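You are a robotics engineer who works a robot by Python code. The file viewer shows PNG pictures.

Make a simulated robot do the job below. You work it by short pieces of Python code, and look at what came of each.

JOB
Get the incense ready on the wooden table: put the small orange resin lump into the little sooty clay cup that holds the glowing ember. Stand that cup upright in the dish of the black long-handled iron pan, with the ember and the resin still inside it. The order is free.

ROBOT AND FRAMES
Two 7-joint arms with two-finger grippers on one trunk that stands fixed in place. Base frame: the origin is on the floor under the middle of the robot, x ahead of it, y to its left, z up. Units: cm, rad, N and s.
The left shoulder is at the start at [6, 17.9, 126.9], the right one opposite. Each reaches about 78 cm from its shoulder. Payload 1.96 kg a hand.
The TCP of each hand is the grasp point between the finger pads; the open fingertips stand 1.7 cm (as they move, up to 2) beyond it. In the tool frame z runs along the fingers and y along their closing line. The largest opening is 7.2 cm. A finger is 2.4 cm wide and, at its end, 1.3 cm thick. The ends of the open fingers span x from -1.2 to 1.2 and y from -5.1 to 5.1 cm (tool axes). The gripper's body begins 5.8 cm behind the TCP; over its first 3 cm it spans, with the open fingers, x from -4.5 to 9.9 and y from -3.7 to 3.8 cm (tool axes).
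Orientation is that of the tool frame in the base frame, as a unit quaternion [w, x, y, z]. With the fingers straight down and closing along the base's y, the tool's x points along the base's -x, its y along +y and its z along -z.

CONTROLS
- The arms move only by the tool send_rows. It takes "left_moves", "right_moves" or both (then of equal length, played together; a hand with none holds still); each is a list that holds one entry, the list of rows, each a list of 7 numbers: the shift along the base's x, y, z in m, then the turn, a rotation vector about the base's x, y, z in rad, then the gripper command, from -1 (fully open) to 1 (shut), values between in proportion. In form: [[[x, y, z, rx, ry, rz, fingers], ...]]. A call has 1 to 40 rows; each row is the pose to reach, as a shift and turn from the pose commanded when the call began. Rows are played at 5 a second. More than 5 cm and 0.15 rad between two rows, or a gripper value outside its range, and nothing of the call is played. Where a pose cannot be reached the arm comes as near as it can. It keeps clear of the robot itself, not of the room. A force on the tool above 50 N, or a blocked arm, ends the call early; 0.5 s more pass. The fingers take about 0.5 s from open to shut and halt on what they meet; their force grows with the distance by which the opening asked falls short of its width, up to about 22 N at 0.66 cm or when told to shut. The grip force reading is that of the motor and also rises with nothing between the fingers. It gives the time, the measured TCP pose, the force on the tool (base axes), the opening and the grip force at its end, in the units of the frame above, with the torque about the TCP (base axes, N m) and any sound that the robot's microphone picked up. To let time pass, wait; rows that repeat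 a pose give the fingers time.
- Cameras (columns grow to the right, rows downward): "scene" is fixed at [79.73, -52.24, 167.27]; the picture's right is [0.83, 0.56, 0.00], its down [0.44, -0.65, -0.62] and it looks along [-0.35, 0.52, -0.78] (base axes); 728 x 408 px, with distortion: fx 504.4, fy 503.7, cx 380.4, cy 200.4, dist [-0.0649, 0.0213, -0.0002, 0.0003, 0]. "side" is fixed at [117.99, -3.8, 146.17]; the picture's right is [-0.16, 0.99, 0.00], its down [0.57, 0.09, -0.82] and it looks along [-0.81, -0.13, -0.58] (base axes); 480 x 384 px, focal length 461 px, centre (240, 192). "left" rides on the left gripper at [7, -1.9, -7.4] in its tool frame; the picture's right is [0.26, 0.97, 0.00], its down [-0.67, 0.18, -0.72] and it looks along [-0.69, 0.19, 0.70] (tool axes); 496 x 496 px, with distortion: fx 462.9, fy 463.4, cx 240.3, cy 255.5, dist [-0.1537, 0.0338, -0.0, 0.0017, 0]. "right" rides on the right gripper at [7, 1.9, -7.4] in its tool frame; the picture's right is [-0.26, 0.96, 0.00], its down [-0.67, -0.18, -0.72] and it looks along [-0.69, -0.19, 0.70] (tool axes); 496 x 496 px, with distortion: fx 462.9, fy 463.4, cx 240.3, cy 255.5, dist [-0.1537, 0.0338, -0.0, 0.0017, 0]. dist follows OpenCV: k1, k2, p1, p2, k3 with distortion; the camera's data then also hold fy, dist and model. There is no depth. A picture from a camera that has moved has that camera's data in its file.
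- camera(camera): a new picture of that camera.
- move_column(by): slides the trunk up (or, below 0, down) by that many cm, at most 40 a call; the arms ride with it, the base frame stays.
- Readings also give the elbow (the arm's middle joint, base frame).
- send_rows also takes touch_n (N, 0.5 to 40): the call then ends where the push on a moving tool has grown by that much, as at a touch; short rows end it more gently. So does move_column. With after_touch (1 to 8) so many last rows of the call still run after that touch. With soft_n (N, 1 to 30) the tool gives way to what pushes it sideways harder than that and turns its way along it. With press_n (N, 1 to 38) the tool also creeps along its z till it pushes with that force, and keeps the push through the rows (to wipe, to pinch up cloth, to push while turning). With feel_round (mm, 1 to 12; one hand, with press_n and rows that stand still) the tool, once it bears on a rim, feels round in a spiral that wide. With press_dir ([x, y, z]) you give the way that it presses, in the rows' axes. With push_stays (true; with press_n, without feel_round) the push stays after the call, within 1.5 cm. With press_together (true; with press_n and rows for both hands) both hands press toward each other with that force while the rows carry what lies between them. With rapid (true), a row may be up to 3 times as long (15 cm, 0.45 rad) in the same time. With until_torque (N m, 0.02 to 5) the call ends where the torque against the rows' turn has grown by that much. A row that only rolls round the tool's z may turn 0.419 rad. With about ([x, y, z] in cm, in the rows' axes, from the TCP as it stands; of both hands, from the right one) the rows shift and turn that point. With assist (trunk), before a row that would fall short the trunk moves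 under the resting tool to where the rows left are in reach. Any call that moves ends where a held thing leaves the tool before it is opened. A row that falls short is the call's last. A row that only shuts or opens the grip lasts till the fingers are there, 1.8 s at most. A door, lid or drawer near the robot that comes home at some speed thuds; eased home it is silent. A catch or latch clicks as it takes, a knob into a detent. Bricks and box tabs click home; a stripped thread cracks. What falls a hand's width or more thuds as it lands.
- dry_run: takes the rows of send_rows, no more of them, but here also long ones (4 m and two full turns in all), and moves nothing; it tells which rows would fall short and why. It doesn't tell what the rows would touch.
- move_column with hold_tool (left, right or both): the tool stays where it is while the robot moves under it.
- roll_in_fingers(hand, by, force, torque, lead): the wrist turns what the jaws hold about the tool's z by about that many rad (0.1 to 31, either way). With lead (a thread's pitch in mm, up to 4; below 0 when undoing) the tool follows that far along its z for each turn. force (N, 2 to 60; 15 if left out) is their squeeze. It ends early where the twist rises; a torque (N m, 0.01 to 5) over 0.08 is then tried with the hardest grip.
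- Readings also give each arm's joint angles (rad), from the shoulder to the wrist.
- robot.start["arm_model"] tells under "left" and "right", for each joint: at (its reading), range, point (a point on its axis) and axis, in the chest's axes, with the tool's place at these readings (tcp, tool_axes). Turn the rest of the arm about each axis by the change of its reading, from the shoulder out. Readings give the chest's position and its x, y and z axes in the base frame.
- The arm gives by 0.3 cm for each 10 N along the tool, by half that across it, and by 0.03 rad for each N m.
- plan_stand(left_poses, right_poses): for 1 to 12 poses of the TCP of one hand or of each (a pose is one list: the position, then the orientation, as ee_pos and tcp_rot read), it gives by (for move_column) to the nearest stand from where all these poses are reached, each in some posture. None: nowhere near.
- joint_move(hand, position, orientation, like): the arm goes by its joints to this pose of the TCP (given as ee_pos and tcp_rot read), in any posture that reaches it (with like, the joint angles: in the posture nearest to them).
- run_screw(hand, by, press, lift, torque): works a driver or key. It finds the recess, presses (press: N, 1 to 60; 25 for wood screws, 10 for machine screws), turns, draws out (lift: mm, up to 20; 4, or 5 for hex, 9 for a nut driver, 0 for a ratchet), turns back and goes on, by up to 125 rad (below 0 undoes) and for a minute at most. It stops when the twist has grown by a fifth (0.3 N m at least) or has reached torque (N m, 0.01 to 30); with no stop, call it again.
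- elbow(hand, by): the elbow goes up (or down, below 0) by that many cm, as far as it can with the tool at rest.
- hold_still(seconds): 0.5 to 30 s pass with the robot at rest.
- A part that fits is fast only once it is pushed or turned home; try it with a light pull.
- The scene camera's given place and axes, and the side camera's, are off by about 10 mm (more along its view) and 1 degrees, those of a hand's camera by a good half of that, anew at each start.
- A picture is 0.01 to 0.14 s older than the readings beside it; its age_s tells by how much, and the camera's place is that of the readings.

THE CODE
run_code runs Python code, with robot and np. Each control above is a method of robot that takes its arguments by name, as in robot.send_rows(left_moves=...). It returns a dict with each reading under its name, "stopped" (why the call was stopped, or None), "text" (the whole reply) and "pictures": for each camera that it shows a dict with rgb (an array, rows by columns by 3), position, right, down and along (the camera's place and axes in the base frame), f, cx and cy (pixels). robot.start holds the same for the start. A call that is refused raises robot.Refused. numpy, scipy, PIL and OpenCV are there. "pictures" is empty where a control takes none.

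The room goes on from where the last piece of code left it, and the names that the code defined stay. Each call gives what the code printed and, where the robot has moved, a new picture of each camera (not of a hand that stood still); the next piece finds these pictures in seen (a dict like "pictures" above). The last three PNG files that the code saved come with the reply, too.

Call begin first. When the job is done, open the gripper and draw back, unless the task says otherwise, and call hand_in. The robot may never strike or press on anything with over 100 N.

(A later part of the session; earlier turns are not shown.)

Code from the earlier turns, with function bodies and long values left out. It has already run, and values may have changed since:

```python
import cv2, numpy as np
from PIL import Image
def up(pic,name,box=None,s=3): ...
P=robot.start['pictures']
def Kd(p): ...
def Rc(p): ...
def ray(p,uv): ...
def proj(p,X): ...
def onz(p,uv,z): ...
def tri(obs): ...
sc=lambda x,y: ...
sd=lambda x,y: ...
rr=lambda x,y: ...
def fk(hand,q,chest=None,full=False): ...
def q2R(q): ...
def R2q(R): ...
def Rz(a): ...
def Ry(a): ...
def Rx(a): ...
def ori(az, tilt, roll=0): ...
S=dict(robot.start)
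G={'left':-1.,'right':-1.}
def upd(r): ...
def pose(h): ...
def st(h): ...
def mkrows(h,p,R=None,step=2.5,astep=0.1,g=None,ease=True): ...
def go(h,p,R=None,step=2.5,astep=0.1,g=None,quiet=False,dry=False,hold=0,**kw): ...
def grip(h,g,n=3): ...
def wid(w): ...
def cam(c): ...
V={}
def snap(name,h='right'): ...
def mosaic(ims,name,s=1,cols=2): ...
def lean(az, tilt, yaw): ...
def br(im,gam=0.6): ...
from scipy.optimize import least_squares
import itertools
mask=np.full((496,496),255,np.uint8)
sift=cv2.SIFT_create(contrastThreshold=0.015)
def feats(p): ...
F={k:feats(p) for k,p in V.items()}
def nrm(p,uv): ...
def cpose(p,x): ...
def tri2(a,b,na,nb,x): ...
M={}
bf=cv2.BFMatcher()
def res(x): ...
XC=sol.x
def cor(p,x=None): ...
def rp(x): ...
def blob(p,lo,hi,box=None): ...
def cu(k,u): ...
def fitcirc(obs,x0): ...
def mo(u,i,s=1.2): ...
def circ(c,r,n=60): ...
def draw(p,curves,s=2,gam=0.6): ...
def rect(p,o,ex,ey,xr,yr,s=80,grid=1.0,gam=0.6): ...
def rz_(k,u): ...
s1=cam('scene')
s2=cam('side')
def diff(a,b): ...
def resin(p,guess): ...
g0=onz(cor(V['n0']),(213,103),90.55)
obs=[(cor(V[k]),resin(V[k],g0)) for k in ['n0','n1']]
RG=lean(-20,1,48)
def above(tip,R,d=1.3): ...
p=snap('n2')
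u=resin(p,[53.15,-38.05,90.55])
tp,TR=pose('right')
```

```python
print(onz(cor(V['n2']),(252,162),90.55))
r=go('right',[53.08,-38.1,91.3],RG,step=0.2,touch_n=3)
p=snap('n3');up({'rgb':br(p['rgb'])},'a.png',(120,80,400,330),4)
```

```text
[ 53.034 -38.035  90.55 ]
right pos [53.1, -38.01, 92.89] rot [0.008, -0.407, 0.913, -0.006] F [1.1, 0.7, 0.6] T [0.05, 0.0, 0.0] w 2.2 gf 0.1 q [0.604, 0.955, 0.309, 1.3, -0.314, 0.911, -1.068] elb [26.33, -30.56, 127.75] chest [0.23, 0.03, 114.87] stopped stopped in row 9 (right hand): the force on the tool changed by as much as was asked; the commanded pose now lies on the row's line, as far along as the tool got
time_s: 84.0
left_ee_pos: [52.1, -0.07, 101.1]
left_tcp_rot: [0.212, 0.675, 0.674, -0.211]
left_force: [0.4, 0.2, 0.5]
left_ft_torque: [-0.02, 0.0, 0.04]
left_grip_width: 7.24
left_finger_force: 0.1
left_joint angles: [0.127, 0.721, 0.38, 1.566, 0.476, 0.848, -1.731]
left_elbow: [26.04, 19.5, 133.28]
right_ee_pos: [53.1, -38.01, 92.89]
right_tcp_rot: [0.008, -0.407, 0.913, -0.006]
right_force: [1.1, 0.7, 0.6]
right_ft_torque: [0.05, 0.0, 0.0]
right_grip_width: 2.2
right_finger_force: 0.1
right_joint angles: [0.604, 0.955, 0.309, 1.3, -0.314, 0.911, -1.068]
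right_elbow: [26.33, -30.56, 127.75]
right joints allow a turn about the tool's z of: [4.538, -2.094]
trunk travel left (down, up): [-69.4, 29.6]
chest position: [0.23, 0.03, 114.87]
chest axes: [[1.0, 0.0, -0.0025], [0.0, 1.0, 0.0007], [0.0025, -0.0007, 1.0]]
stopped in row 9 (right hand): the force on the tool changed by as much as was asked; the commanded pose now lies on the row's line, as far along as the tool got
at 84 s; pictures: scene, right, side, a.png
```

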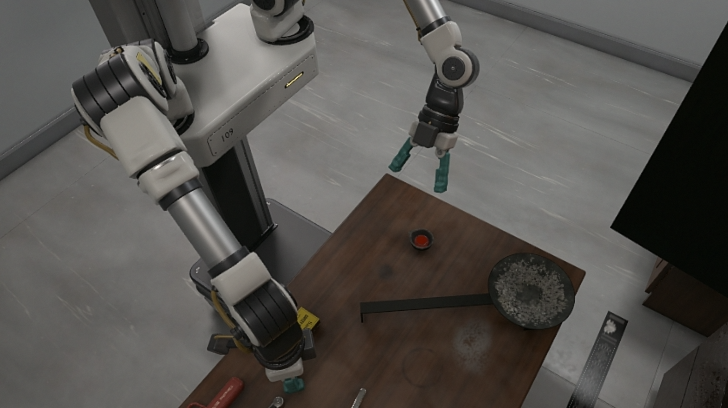

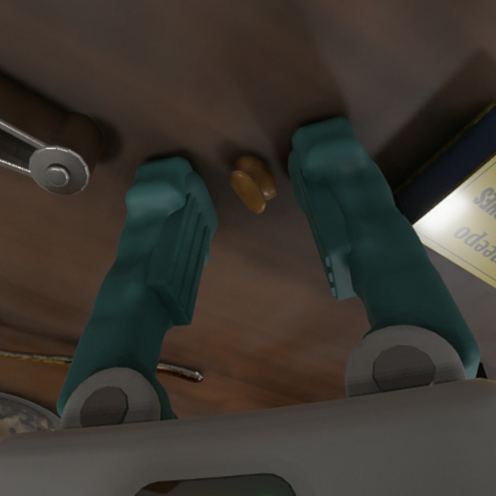

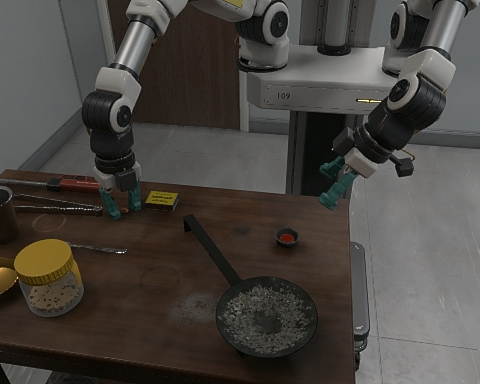

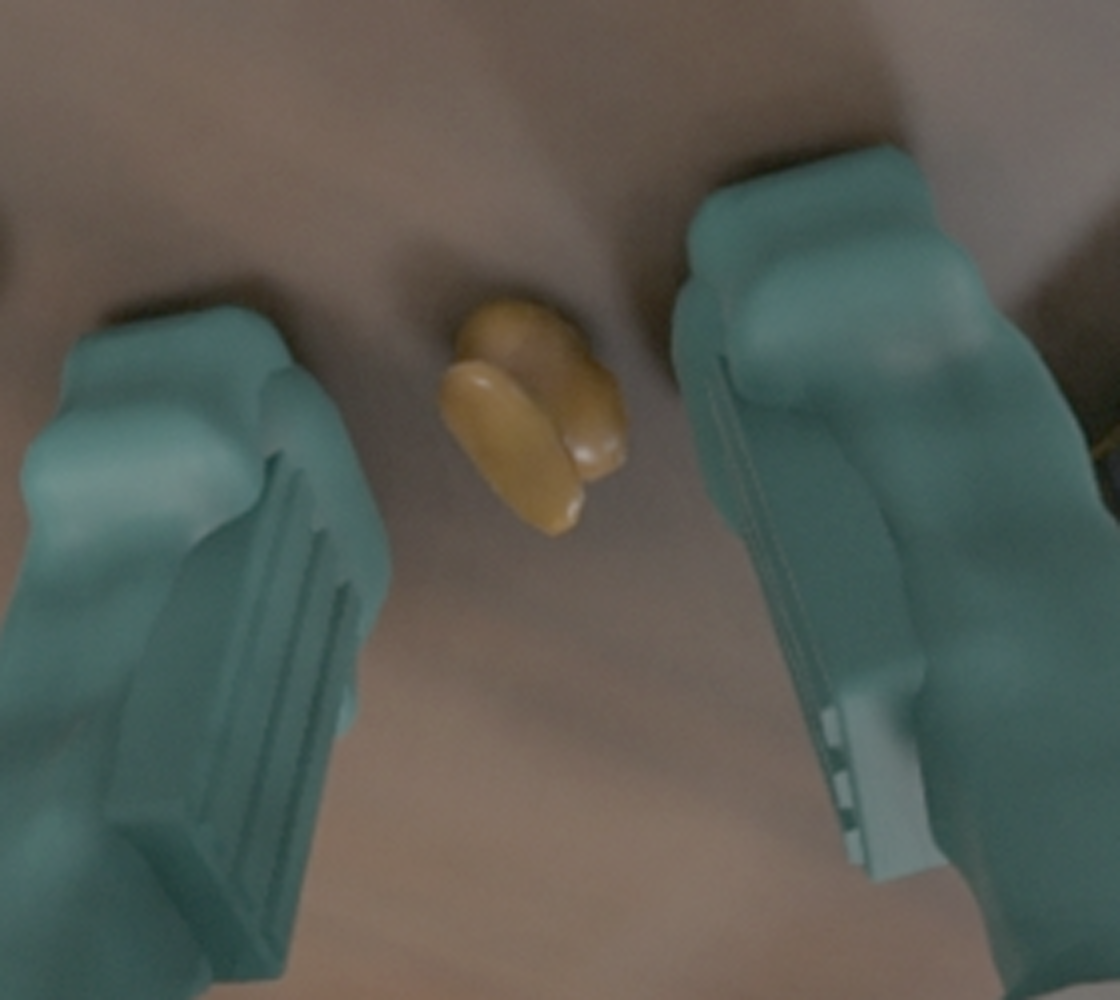

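```python
def still(h,s=1.0):
    r=upd(robot.hold_still(seconds=s)); print(h,'pos',S[h+'_ee_pos'],'F',S[h+'_force'],'T',S[h+'_ft_torque'],'w',S[h+'_grip_width'],'gf',S[h+'_finger_force']); return np.array(S[h+'_force'])
def rel(h,d,n=1,hold=3,g=None,rv=(0,0,0),**kw):
    if g is not None: G[h]=g
    rows=[list(map(float,np.r_[np.array(d)/100*(i+1)/n,np.array(rv)*(i+1)/n,G[h]])) for i in range(n)]; rows+=[rows[-1]]*hold
    r=upd(robot.send_rows(**{h+'_moves':[rows]},**kw))
    print(h,'pos',S[h+'_ee_pos'],'F',S[h+'_force'],'T',S[h+'_ft_torque'],'w',S[h+'_grip_width'],'gf',S[h+'_finger_force'],S['stopped'])
    if 'short' in r['text'] or 'sound' in r['text'] or 'heard' in r['text']: print(r['text'])
    return r
still('right')
for i in range(3):
    rel('right',[0,0,-0.08],hold=4)
    if S['right_force'][2]>3: break
```

```text
right pos [53.09, -38.02, 92.89] F [0.7, 0.2, 0.6] T [-0.02, 0.01, 0.01] w 2.2 gf 0.1
right pos [53.09, -38.02, 92.89] F [0.8, 1.6, 0.7] T [-0.02, 0.02, -0.01] w 2.2 gf 0.0 None
right pos [53.1, -38.02, 92.88] F [-1.6, -0.2, 3.0] T [0.01, 0.06, 0.02] w 2.2 gf 0.4 None
right pos [53.08, -38.01, 92.88] F [-0.4, -1.4, 5.3] T [0.02, 0.08, 0.06] w 2.19 gf 0.1 None
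at 88 s; pictures: scene, side
```

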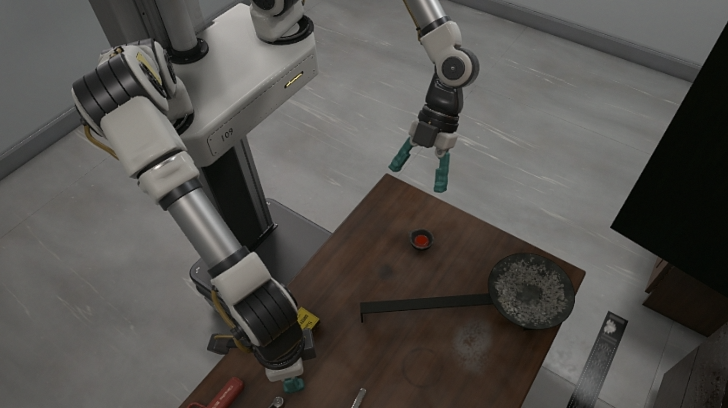

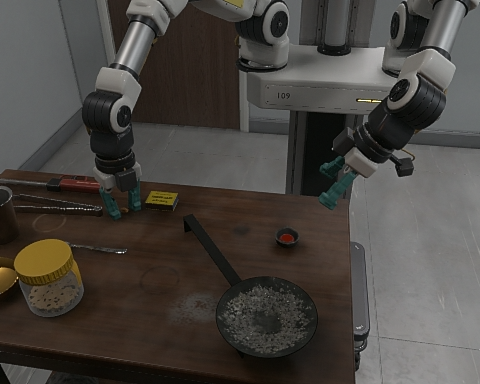

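```python
rel('right',[0,0,0.27],hold=3)
rows=[[0,0,0,0,0,0,wid(w)] for w in [1.8,1.4,1.0,0.6,0.3,0.3,0.3]]
G['right']=wid(0.3)
r=upd(robot.send_rows(right_moves=[rows]));st('right')
p=snap('n4');up({'rgb':br(p['rgb'])},'a.png',(120,80,400,330),4)
```

```text
right pos [53.11, -38.01, 92.89] F [-1.5, 0.4, 1.3] T [-0.03, 0.0, 0.02] w 2.17 gf 0.1 None
right pos [53.25, -38.07, 93.11] rot [0.007, -0.407, 0.914, -0.005] F [1.5, -0.8, 3.6] T [-0.01, 0.01, -0.02] w 0.79 gf 17.1 q [0.604, 0.951, 0.309, 1.299, -0.314, 0.916, -1.068] elb [26.39, -30.58, 127.7] chest [0.21, 0.01, 114.83] stopped None
at 91 s; pictures: scene, right, side, a.png
```

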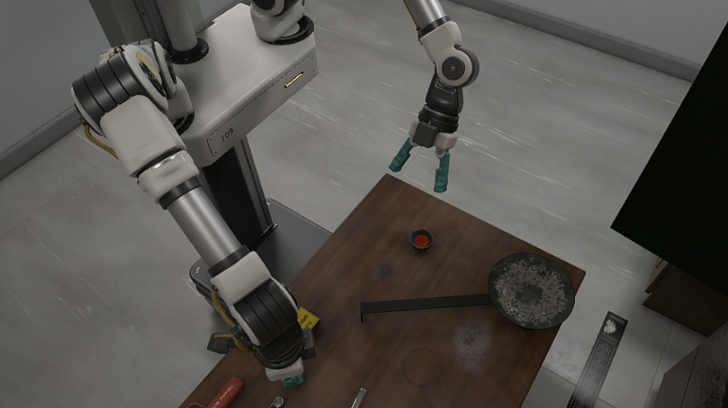

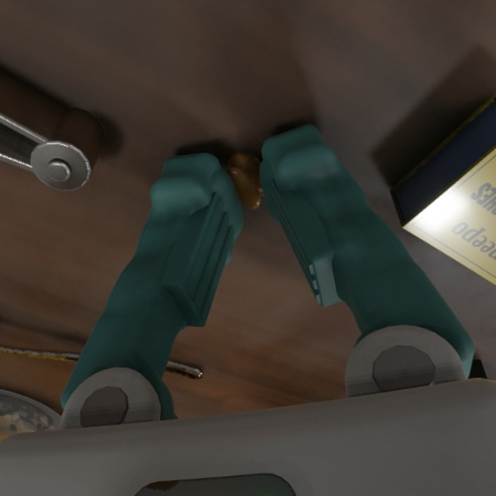

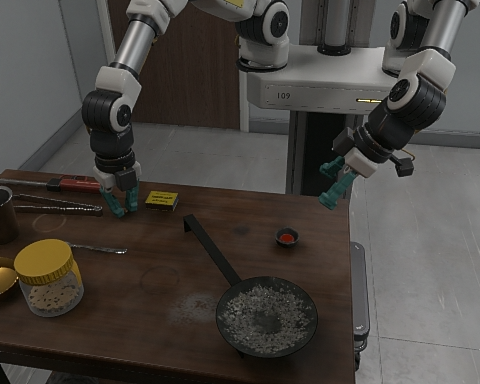

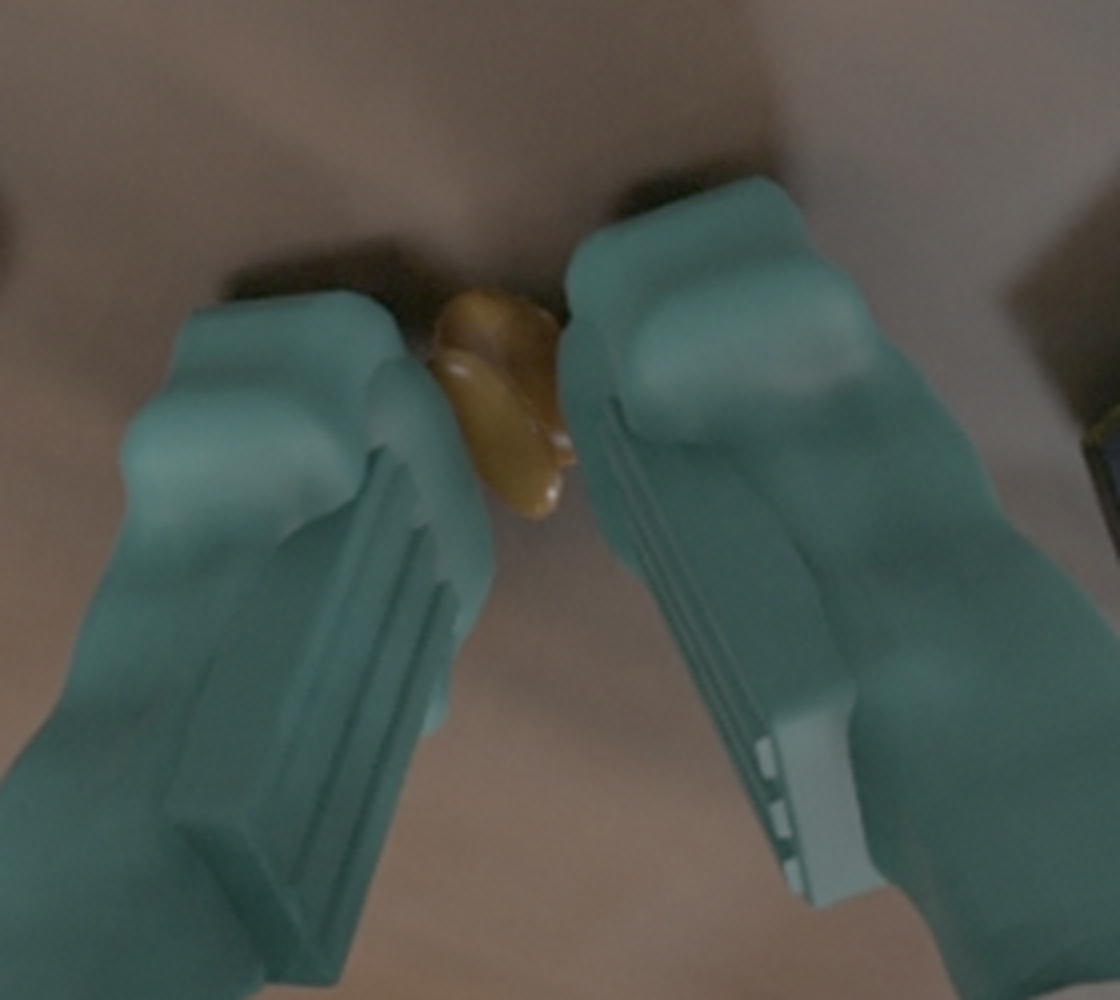

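```python
rel('right',[0,0,1.2],n=5,hold=4)
p=snap('n5');up({'rgb':br(p['rgb'])},'a.png',(120,80,400,330),4)
```

```text
right pos [53.09, -38.02, 93.5] F [0.4, -0.3, 0.0] T [-0.01, 0.0, -0.01] w 0.38 gf 0.1 stopped in row 4 (right hand): the held thing left the tool; the commanded pose is now the measured one
at 93 s; pictures: scene, right, side, a.png
```

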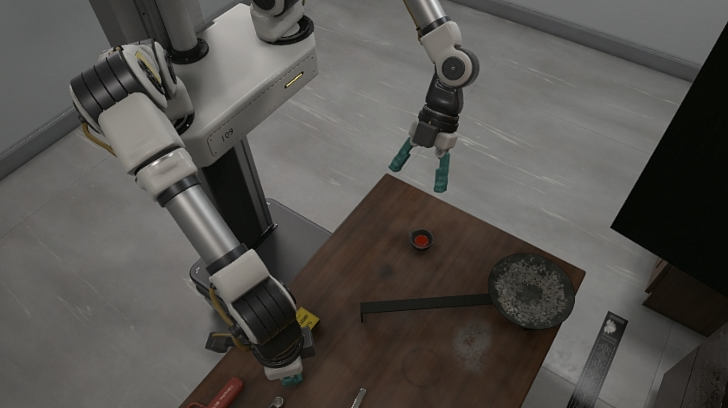

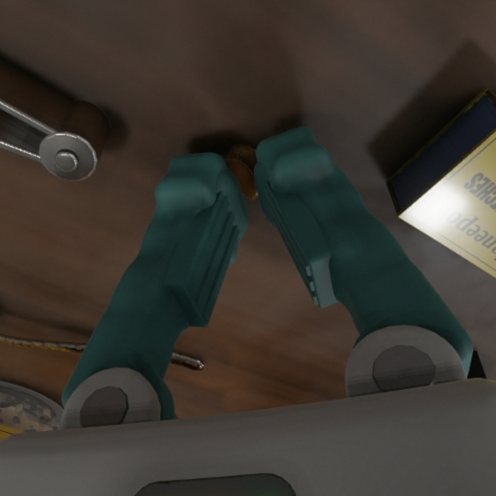

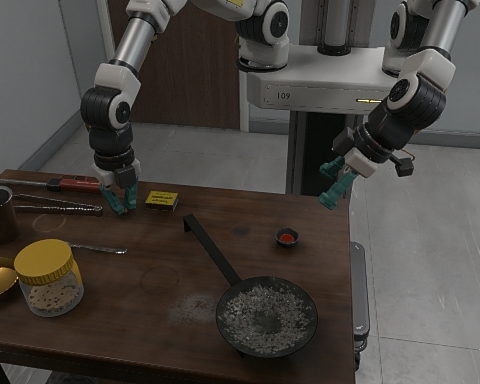

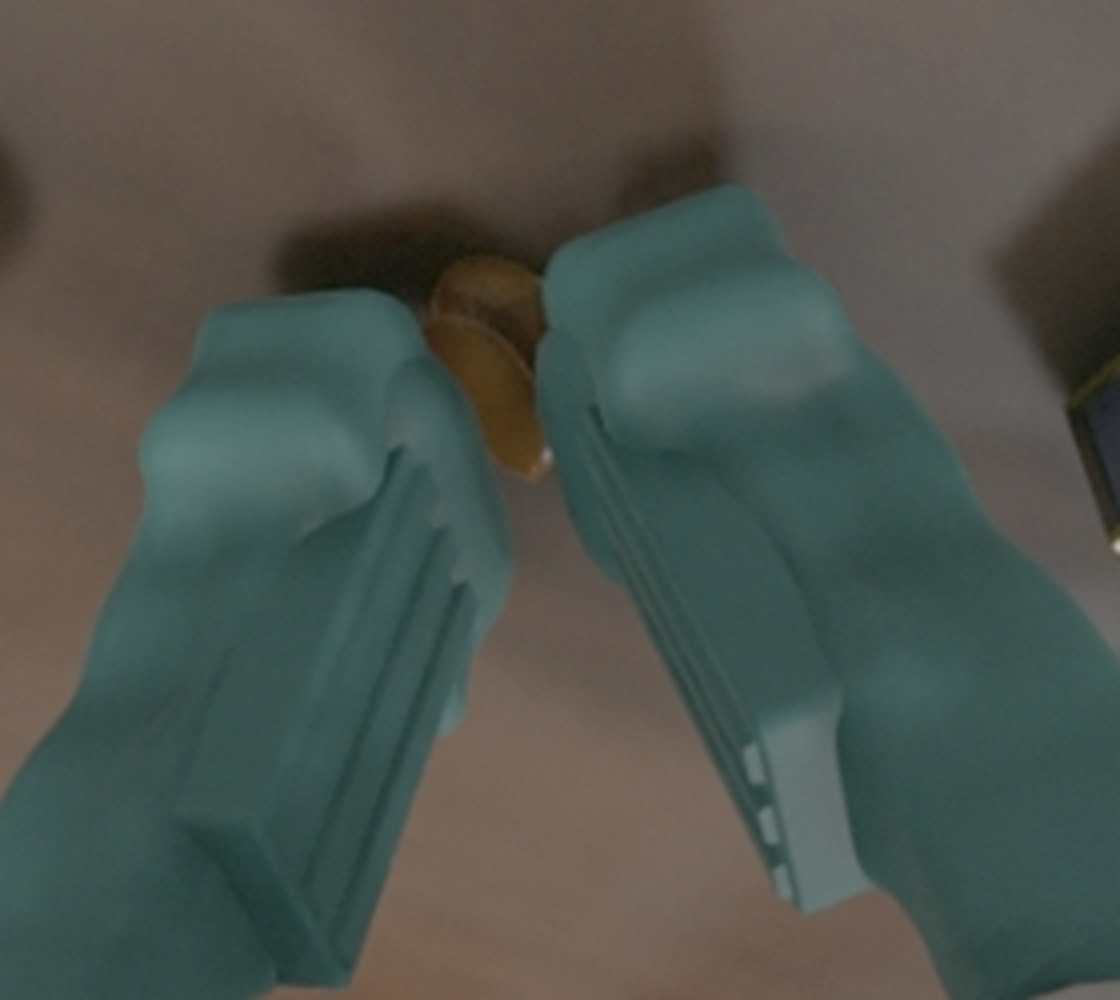

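```python
rel('right',[0,0,0.6],n=2,hold=3,g=wid(2.6))
go('right',[53.1,-38.0,96],RG)
snap('m0')
RG2=lean(-20,2,-40)
go('right',[53.1,-38.0,95],RG2,hold=1)
snap('m1')
def crop(k,X,r=40,s=6,gam=0.6):
    c=proj(cor(V[k]),X)[0].astype(int); im=cv2.copyMakeBorder(br(V[k]['rgb'],gam),r,r,r,r,0)
    print(k,'crop origin',c-r); return cv2.resize(im[c[1]:c[1]+2*r,c[0]:c[0]+2*r],None,fx=s,fy=s,interpolation=cv2.INTER_CUBIC)
mosaic([crop(k,[53.1,-38.05,90.55],45,7) for k in ['m0','m1']],'a.png')
```

```text
right pos [53.17, -37.86, 94.31] F [-0.6, 0.0, 0.0] T [0.02, 0.0, 0.0] w 2.62 gf 0.1 None
right pos [53.11, -38.21, 96.01] rot [0.008, -0.406, 0.914, -0.008] F [0.0, -1.0, -0.6] T [0.01, 0.0, 0.02] w 2.62 gf 0.0 q [0.588, 0.883, 0.278, 1.309, -0.262, 0.958, -1.098] elb [25.9, -29.9, 129.5] chest [0.24, -0.06, 114.89] stopped None
right pos [53.01, -37.89, 94.87] rot [0.017, 0.341, 0.94, -0.004] F [1.3, 1.1, -0.6] T [0.02, 0.02, 0.02] w 2.62 gf 0.1 q [0.37, 0.873, -0.049, 1.333, 0.044, 0.899, 0.267] elb [27.01, -26.32, 129.59] chest [0.23, -0.04, 114.89] stopped None
m0 crop origin [212  85]
m1 crop origin [197  99]
at 99 s; pictures: scene, right, side, a.png
```

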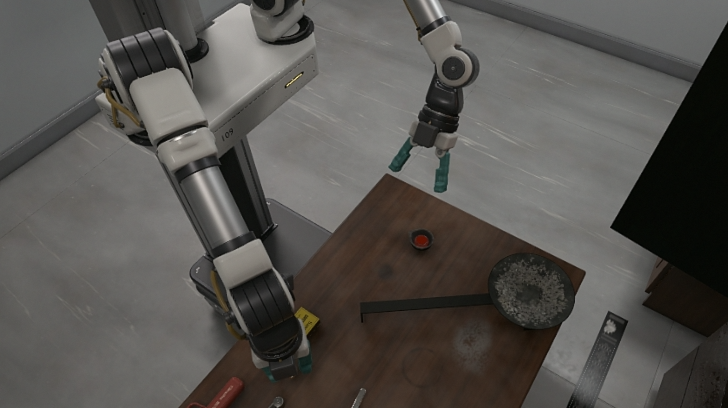

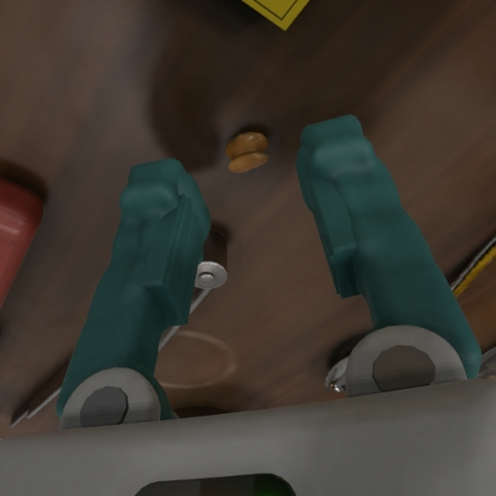

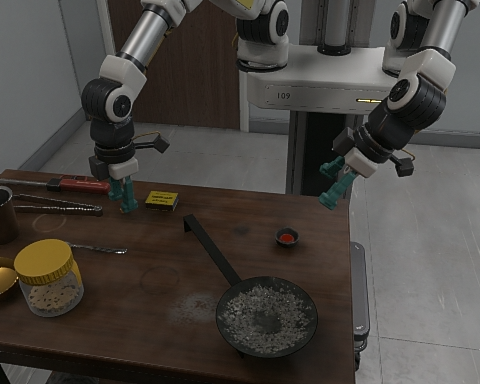

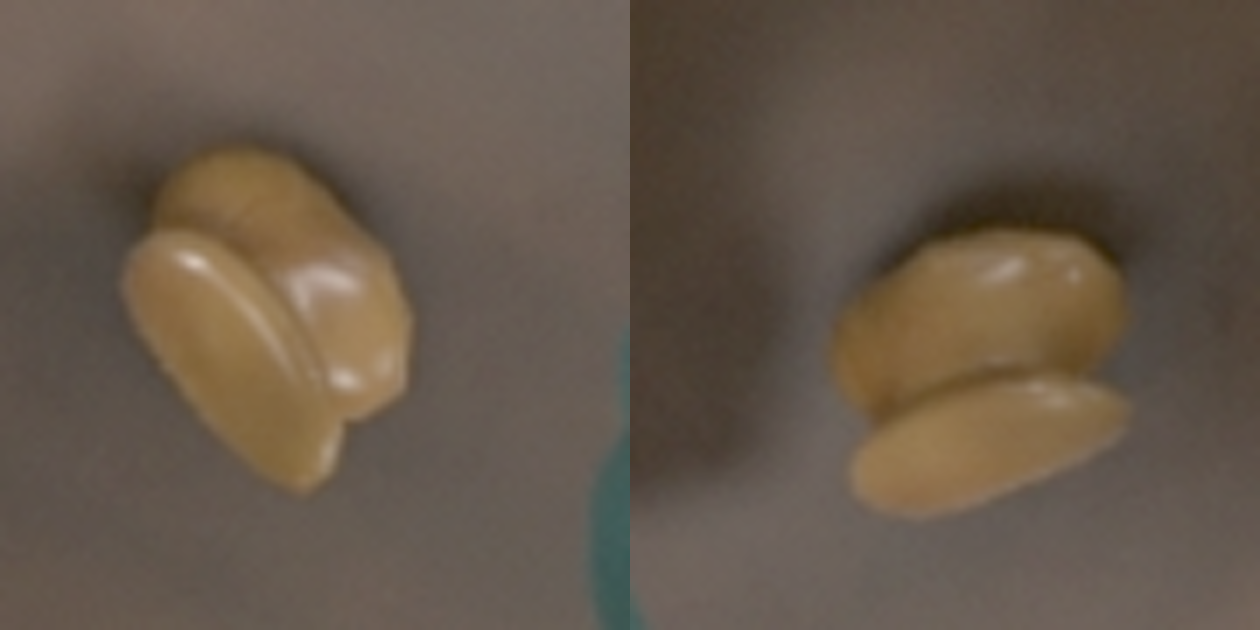

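```python
keys=[k for k in V if k[0] in 'rhcpsnm' or k in('g4.3','g43b')]
mask2=mask.copy();cv2.fillPoly(mask2,[np.array([[60,400],[120,155],[225,145],[255,220],[215,335],[180,410]]),np.array([[250,130],[350,105],[485,350],[345,340],[300,300]])],0)
def feats2(p,m):
    g=cv2.cvtColor(br(p['rgb']),cv2.COLOR_RGB2GRAY)
    g=cv2.resize(g,None,fx=2,fy=2,interpolation=cv2.INTER_CUBIC)
    k,d=sift.detectAndCompute(g,cv2.resize(m,None,fx=2,fy=2))
    return (np.array([x.pt for x in k])-0.25+.5)/2-.5,d
for k in keys:
    if k not in F: F[k]=feats2(V[k],mask2)
for a,b in itertools.combinations(keys,2):
    if (a,b) in M: continue
    if np.linalg.norm(V[a]['position']-V[b]['position'])<2.5: continue
    m=bf.knnMatch(F[a][1],F[b][1],k=2)
    m=[x for x,y in m if x.distance<0.72*y.distance]
    if len(m)<6: continue
    na=nrm(V[a],F[a][0][[x.queryIdx for x in m]]);nb=nrm(V[b],F[b][0][[x.trainIdx for x in m]])
    X,e,ta,tb,nn=tri2(a,b,na,nb,XC)
    ok=(abs(e)<6)&(ta>8)&(tb>8)&(ta<200)
    if ok.sum()>=6: M[a,b]=(na[ok],nb[ok])
print(len(M))
sol=least_squares(res,XC,loss='soft_l1',f_scale=0.7);print(sol.x,np.median(abs(sol.fun)))
def boxz(x):
    out=[]
    for (a,b),(na,nb) in M.items():
        X,e,ta,tb,nn=tri2(a,b,na,nb,x)
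        ok=(nn>0.15)&(abs(X[:,0]-49.8)<1.8)&(abs(X[:,1]+31.5)<2.7)&(abs(e)<5)
        if ok.sum()>8: out.append((a,b,round(float(np.median(X[ok,2])),2)))
    return out
print(boxz(sol.x))
for x in (XC,sol.x):
    e1=tri([(cor(V['m1'],x),(228.4,168.3)),(cor(V['m0'],x),(231.3,122.1))]);e2=tri([(cor(V['m1'],x),(268.7,157.6)),(cor(V['m0'],x),(256.3,155))]);print(e1,e2)
```

```text
93
[ 0.517 -0.135 -0.918 -0.003  0.002  0.004] 0.2774153087164244
[('r0', 'r2', 91.93), ('r0', 'r3', 91.84), ('r0', 'r4', 92.24), ('r0', 'h0', 91.75), ('r0', 's0', 92.01), ('r1', 'r2', 92.49), ('r1', 'r3', 93.0), ('r1', 'r4', 91.87), ('r1', 'h0', 92.19), ('r2', 'r3', 92.03), ('r2', 'r4', 92.09), ('r3', 'r4', 92.19), ('r3', 'h0', 91.71), ('r4', 'h0', 91.5), ('r0', 'r5', 92.35), ('r0', 'n0', 92.73), ('r0', 'n1', 92.46), ('r0', 'n5', 89.9), ('r1', 'r5', 92.06), ('r1', 'n0', 91.82), ('r1', 'n1', 92.24), ('r1', 'm0', 92.02), ('r2', 'r5', 92.16), ('r2', 'n0', 92.21), ('r2', 'n1', 92.27), ('r3', 'r5', 92.26), ('r3', 'n0', 92.3), ('r4', 'n0', 92.11), ('r5', 'n0', 92.3)]
(array([ 53.21, -38.96,  90.68]), [0.02, 0.02]) (array([ 53.76, -37.7 ,  91.01]), [0.09, 0.09])
(array([ 53.19, -39.02,  91.12]), [0.07, 0.07]) (array([ 53.73, -37.77,  91.43]), [0.03, 0.03])
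at 99 s; pictures: none, as the robot has not moved
```

```python
XC=sol.x.copy()
ims=[]
for k,c in dict(L0=(203,211),L1=(203,211),L2=(203,211)).items():
    im=br(V[k]['rgb'])[c[1]-15:c[1]+15,c[0]-15:c[0]+15][::-1,::-1]
    ims.append(cv2.resize(im,None,fx=16,fy=16,interpolation=cv2.INTER_CUBIC))
mosaic(ims,'a.png',1,3)
print(np.linalg.norm(V['L0']['position']-[54.7,-32.7,91.3]),V['L0']['position'])
mosaic([crop(k,[53.2,-38.2,91.1],45,5)[::-1,::-1] for k in ['n0','n1','n3','n4','m0','m1']],'b.png',1,3)
```

```text
44.495923408779824 [ 50.28   9.98 103.08]
n0 crop origin [166  61]
n1 crop origin [202  41]
n3 crop origin [201 141]
n4 crop origin [202 134]
m0 crop origin [208  87]
m1 crop origin [200 107]
at 99 s; pictures: a.png, b.png
```

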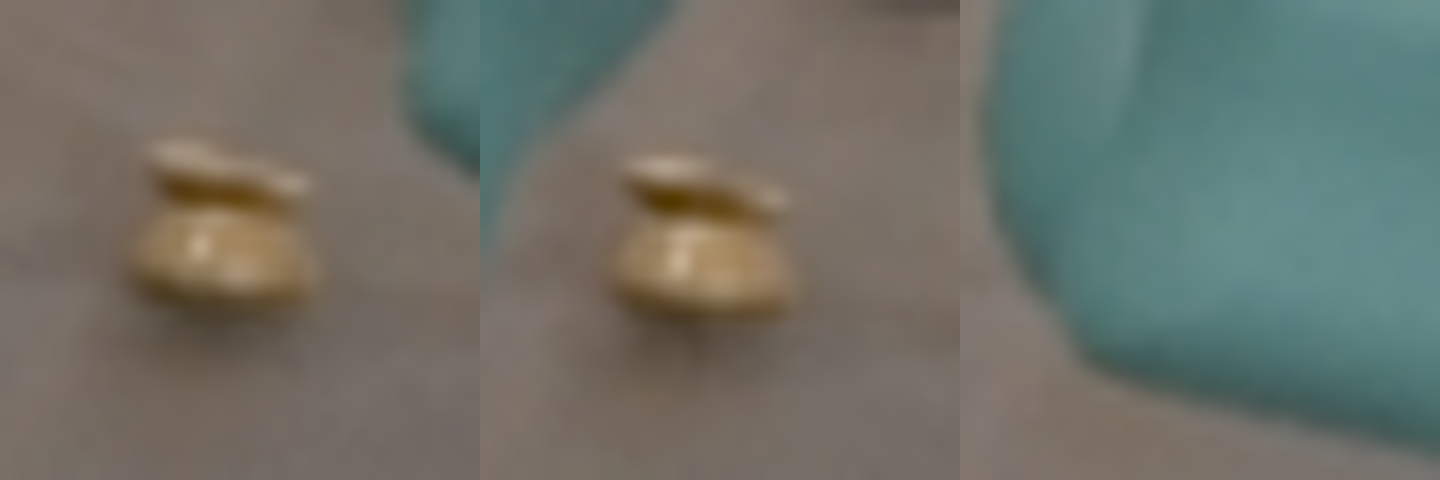

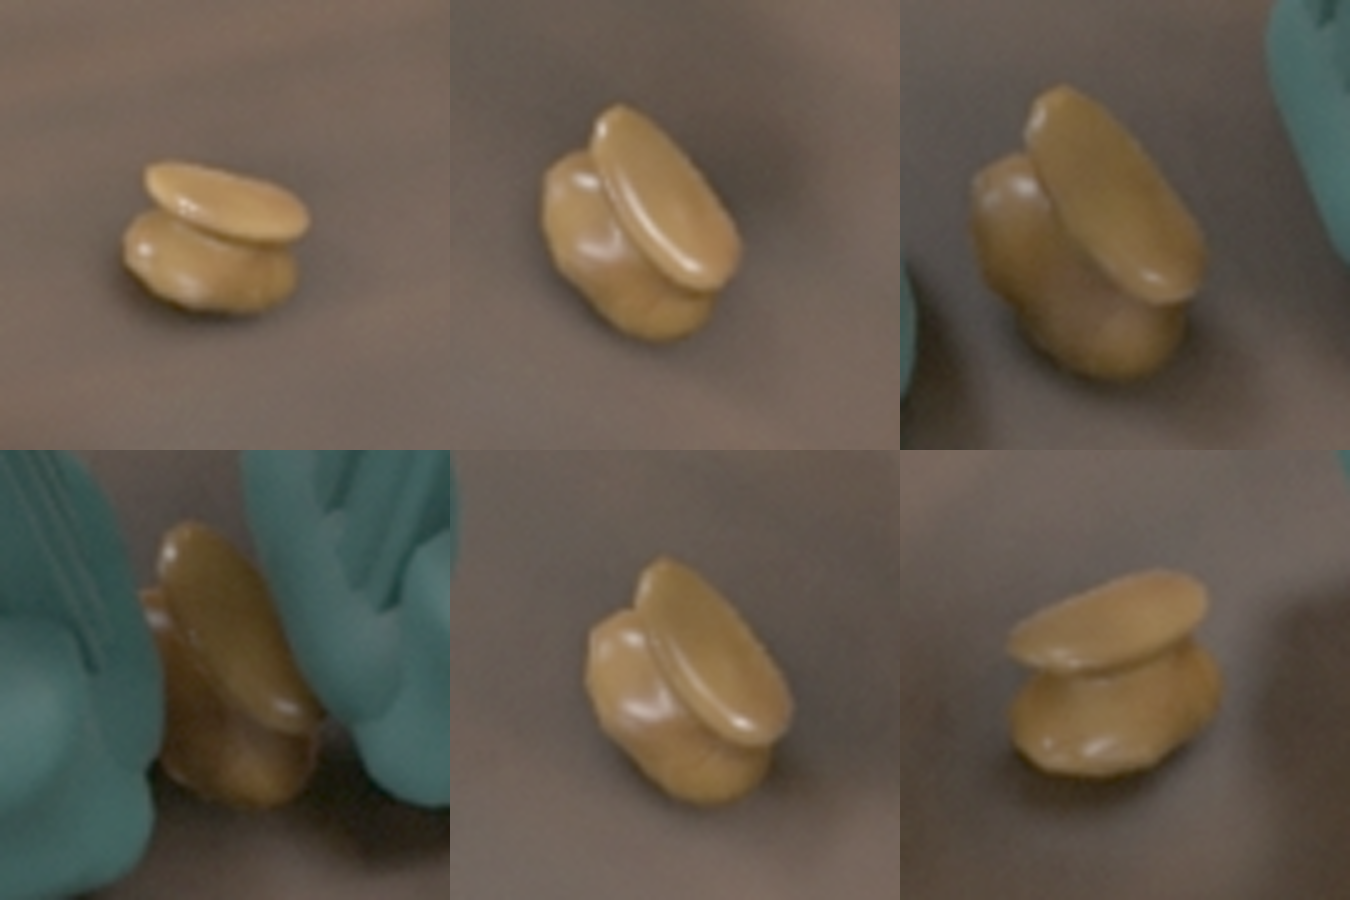

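```python
c=onz(cor(V['m1']),(248.5,163),91.5);print('cap',c,onz(cor(V['m0']),(243.8,138.5),91.5))
RG2=lean(-20,0.5,-37)
go('right',[53.25,-38.15,93.7],RG2,step=0.7,hold=2)
p=snap('m2');tp,TR=pose('right')
Image.fromarray(draw(cor(p),[np.array([tp+TR[:,2]*z for z in np.linspace(1.2,2.0,5)]),np.array([tp+TR[:,2]*(tp[2]-92.89+1.2)+TR[:,1]*y for y in(-1,1)])],4)[320:1100,500:1600]).save('a.png')
```

```text
cap [ 53.348 -38.248  91.5  ] [ 53.363 -38.48   91.5  ]
right pos [53.27, -38.2, 93.75] rot [0.004, 0.318, 0.948, 0.006] F [-0.3, -0.2, 0.0] T [-0.01, 0.0, -0.06] w 2.62 gf 0.0 q [0.394, 0.929, -0.03, 1.272, 0.045, 0.932, 0.208] elb [27.49, -26.97, 128.19] chest [0.23, -0.05, 114.89] stopped None
at 100 s; pictures: scene, right, side, a.png
```

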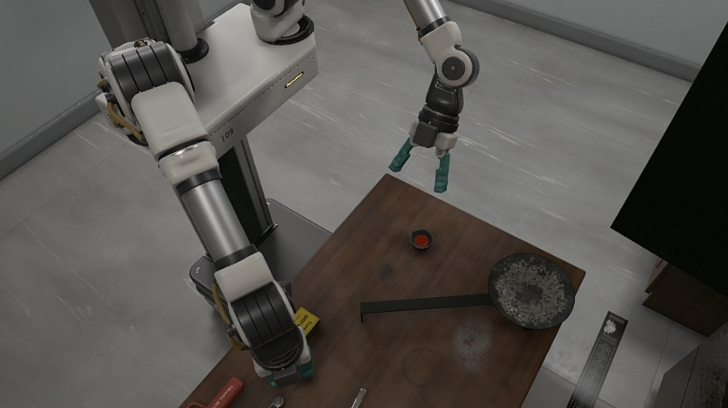

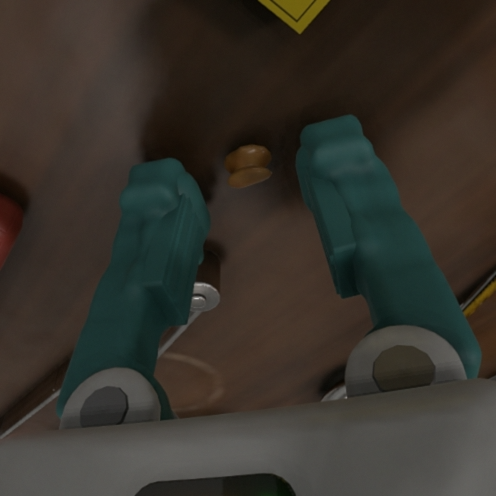

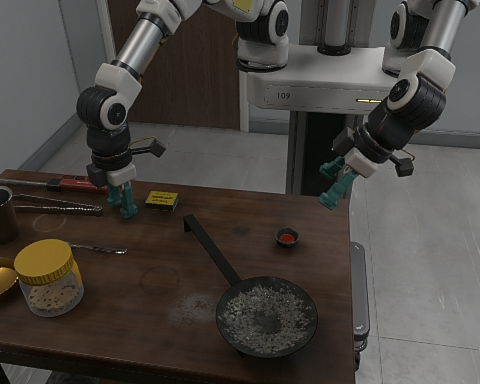

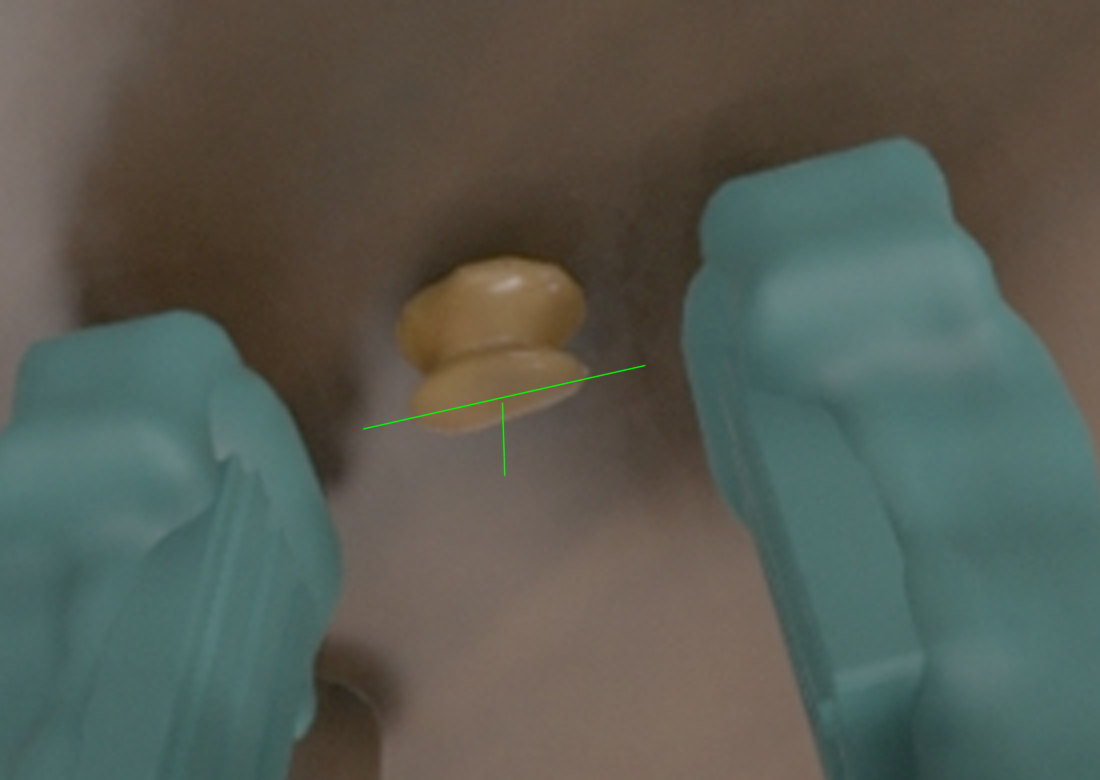

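```python
r=rel('right',[0,0,-1.4],n=9,hold=0,touch_n=3)
still('right')
p=snap('m3');a=br(p['rgb'])[100:300,140:370]
rows=[[0,0,0,0,0,0,wid(w)] for w in [2.2,1.8,1.45,1.1,1.1,1.1,1.1]]
G['right']=wid(1.1)
r=upd(robot.send_rows(right_moves=[rows]));st('right')
p=snap('m4');b=br(p['rgb'])[100:300,140:370]
mosaic([a,b],'a.png',3.5)
```

```text
right pos [53.23, -38.11, 92.88] F [0.4, -0.5, 1.4] T [0.01, -0.04, 0.02] w 2.55 gf 0.0 stopped in row 8 (right hand): the force on the tool changed by as much as was asked; the commanded pose now lies on the row's line, as far along as the tool got
right pos [53.22, -38.12, 92.89] F [0.1, 0.8, 1.4] T [0.0, 0.04, -0.03] w 2.55 gf 0.0
right pos [53.27, -38.21, 93.1] rot [0.006, 0.319, 0.948, 0.003] F [-0.2, -0.1, 3.4] T [0.0, 0.01, 0.0] w 1.2 gf 0.8 q [0.391, 0.944, -0.031, 1.271, 0.044, 0.916, 0.213] elb [28.0, -27.37, 127.69] chest [0.21, -0.02, 114.89] stopped None
at 105 s; pictures: scene, right, side, a.png
```

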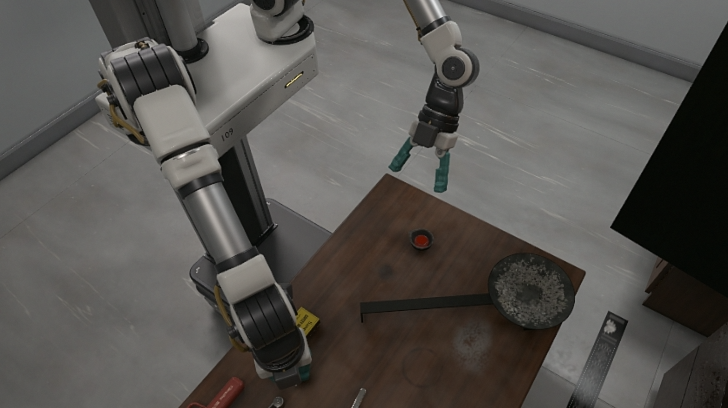

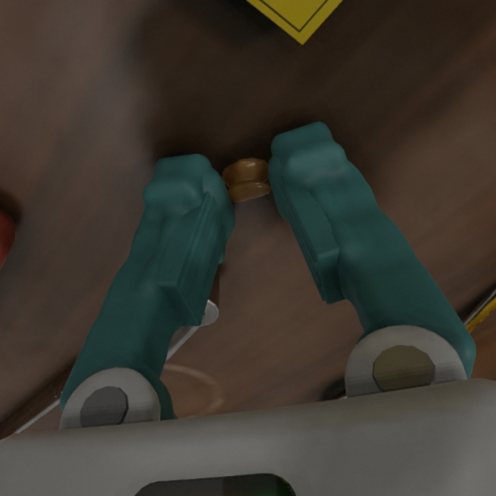

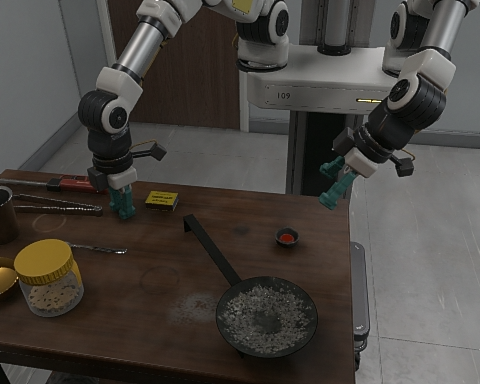

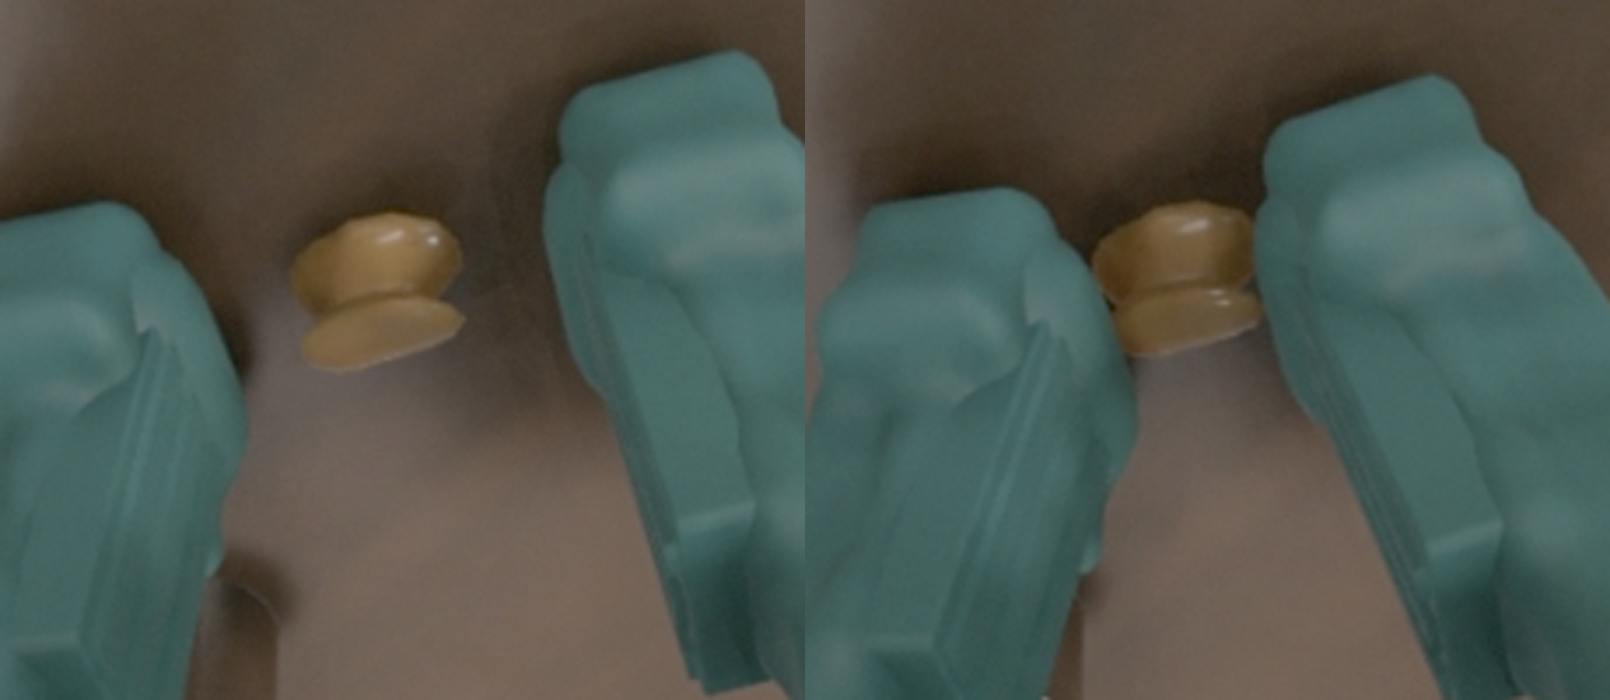

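```python
grip('right',wid(0.78),5)
p=snap('m5');a=br(p['rgb'])[100:300,140:370]
rel('right',[0,0,0.8],n=5,hold=4)
p=snap('m6');b=br(p['rgb'])[100:300,140:370]
mosaic([a,b],'a.png',3.5)
```

```text
right pos [53.25, -38.16, 93.15] rot [0.005, 0.319, 0.948, 0.004] F [0.5, 0.4, 2.9] T [0.01, -0.01, -0.03] w 1.09 gf 8.8 q [0.391, 0.942, -0.031, 1.271, 0.044, 0.916, 0.213] elb [28.09, -27.07, 128.02] chest [0.21, -0.02, 114.89] stopped None
right pos [53.27, -38.31, 93.41] F [0.0, -0.4, -0.4] T [0.01, -0.01, -0.01] w 0.77 gf 0.1 stopped in row 6 (right hand): the held thing left the tool; the commanded pose is now the measured one
at 108 s; pictures: scene, right, side, a.png
```

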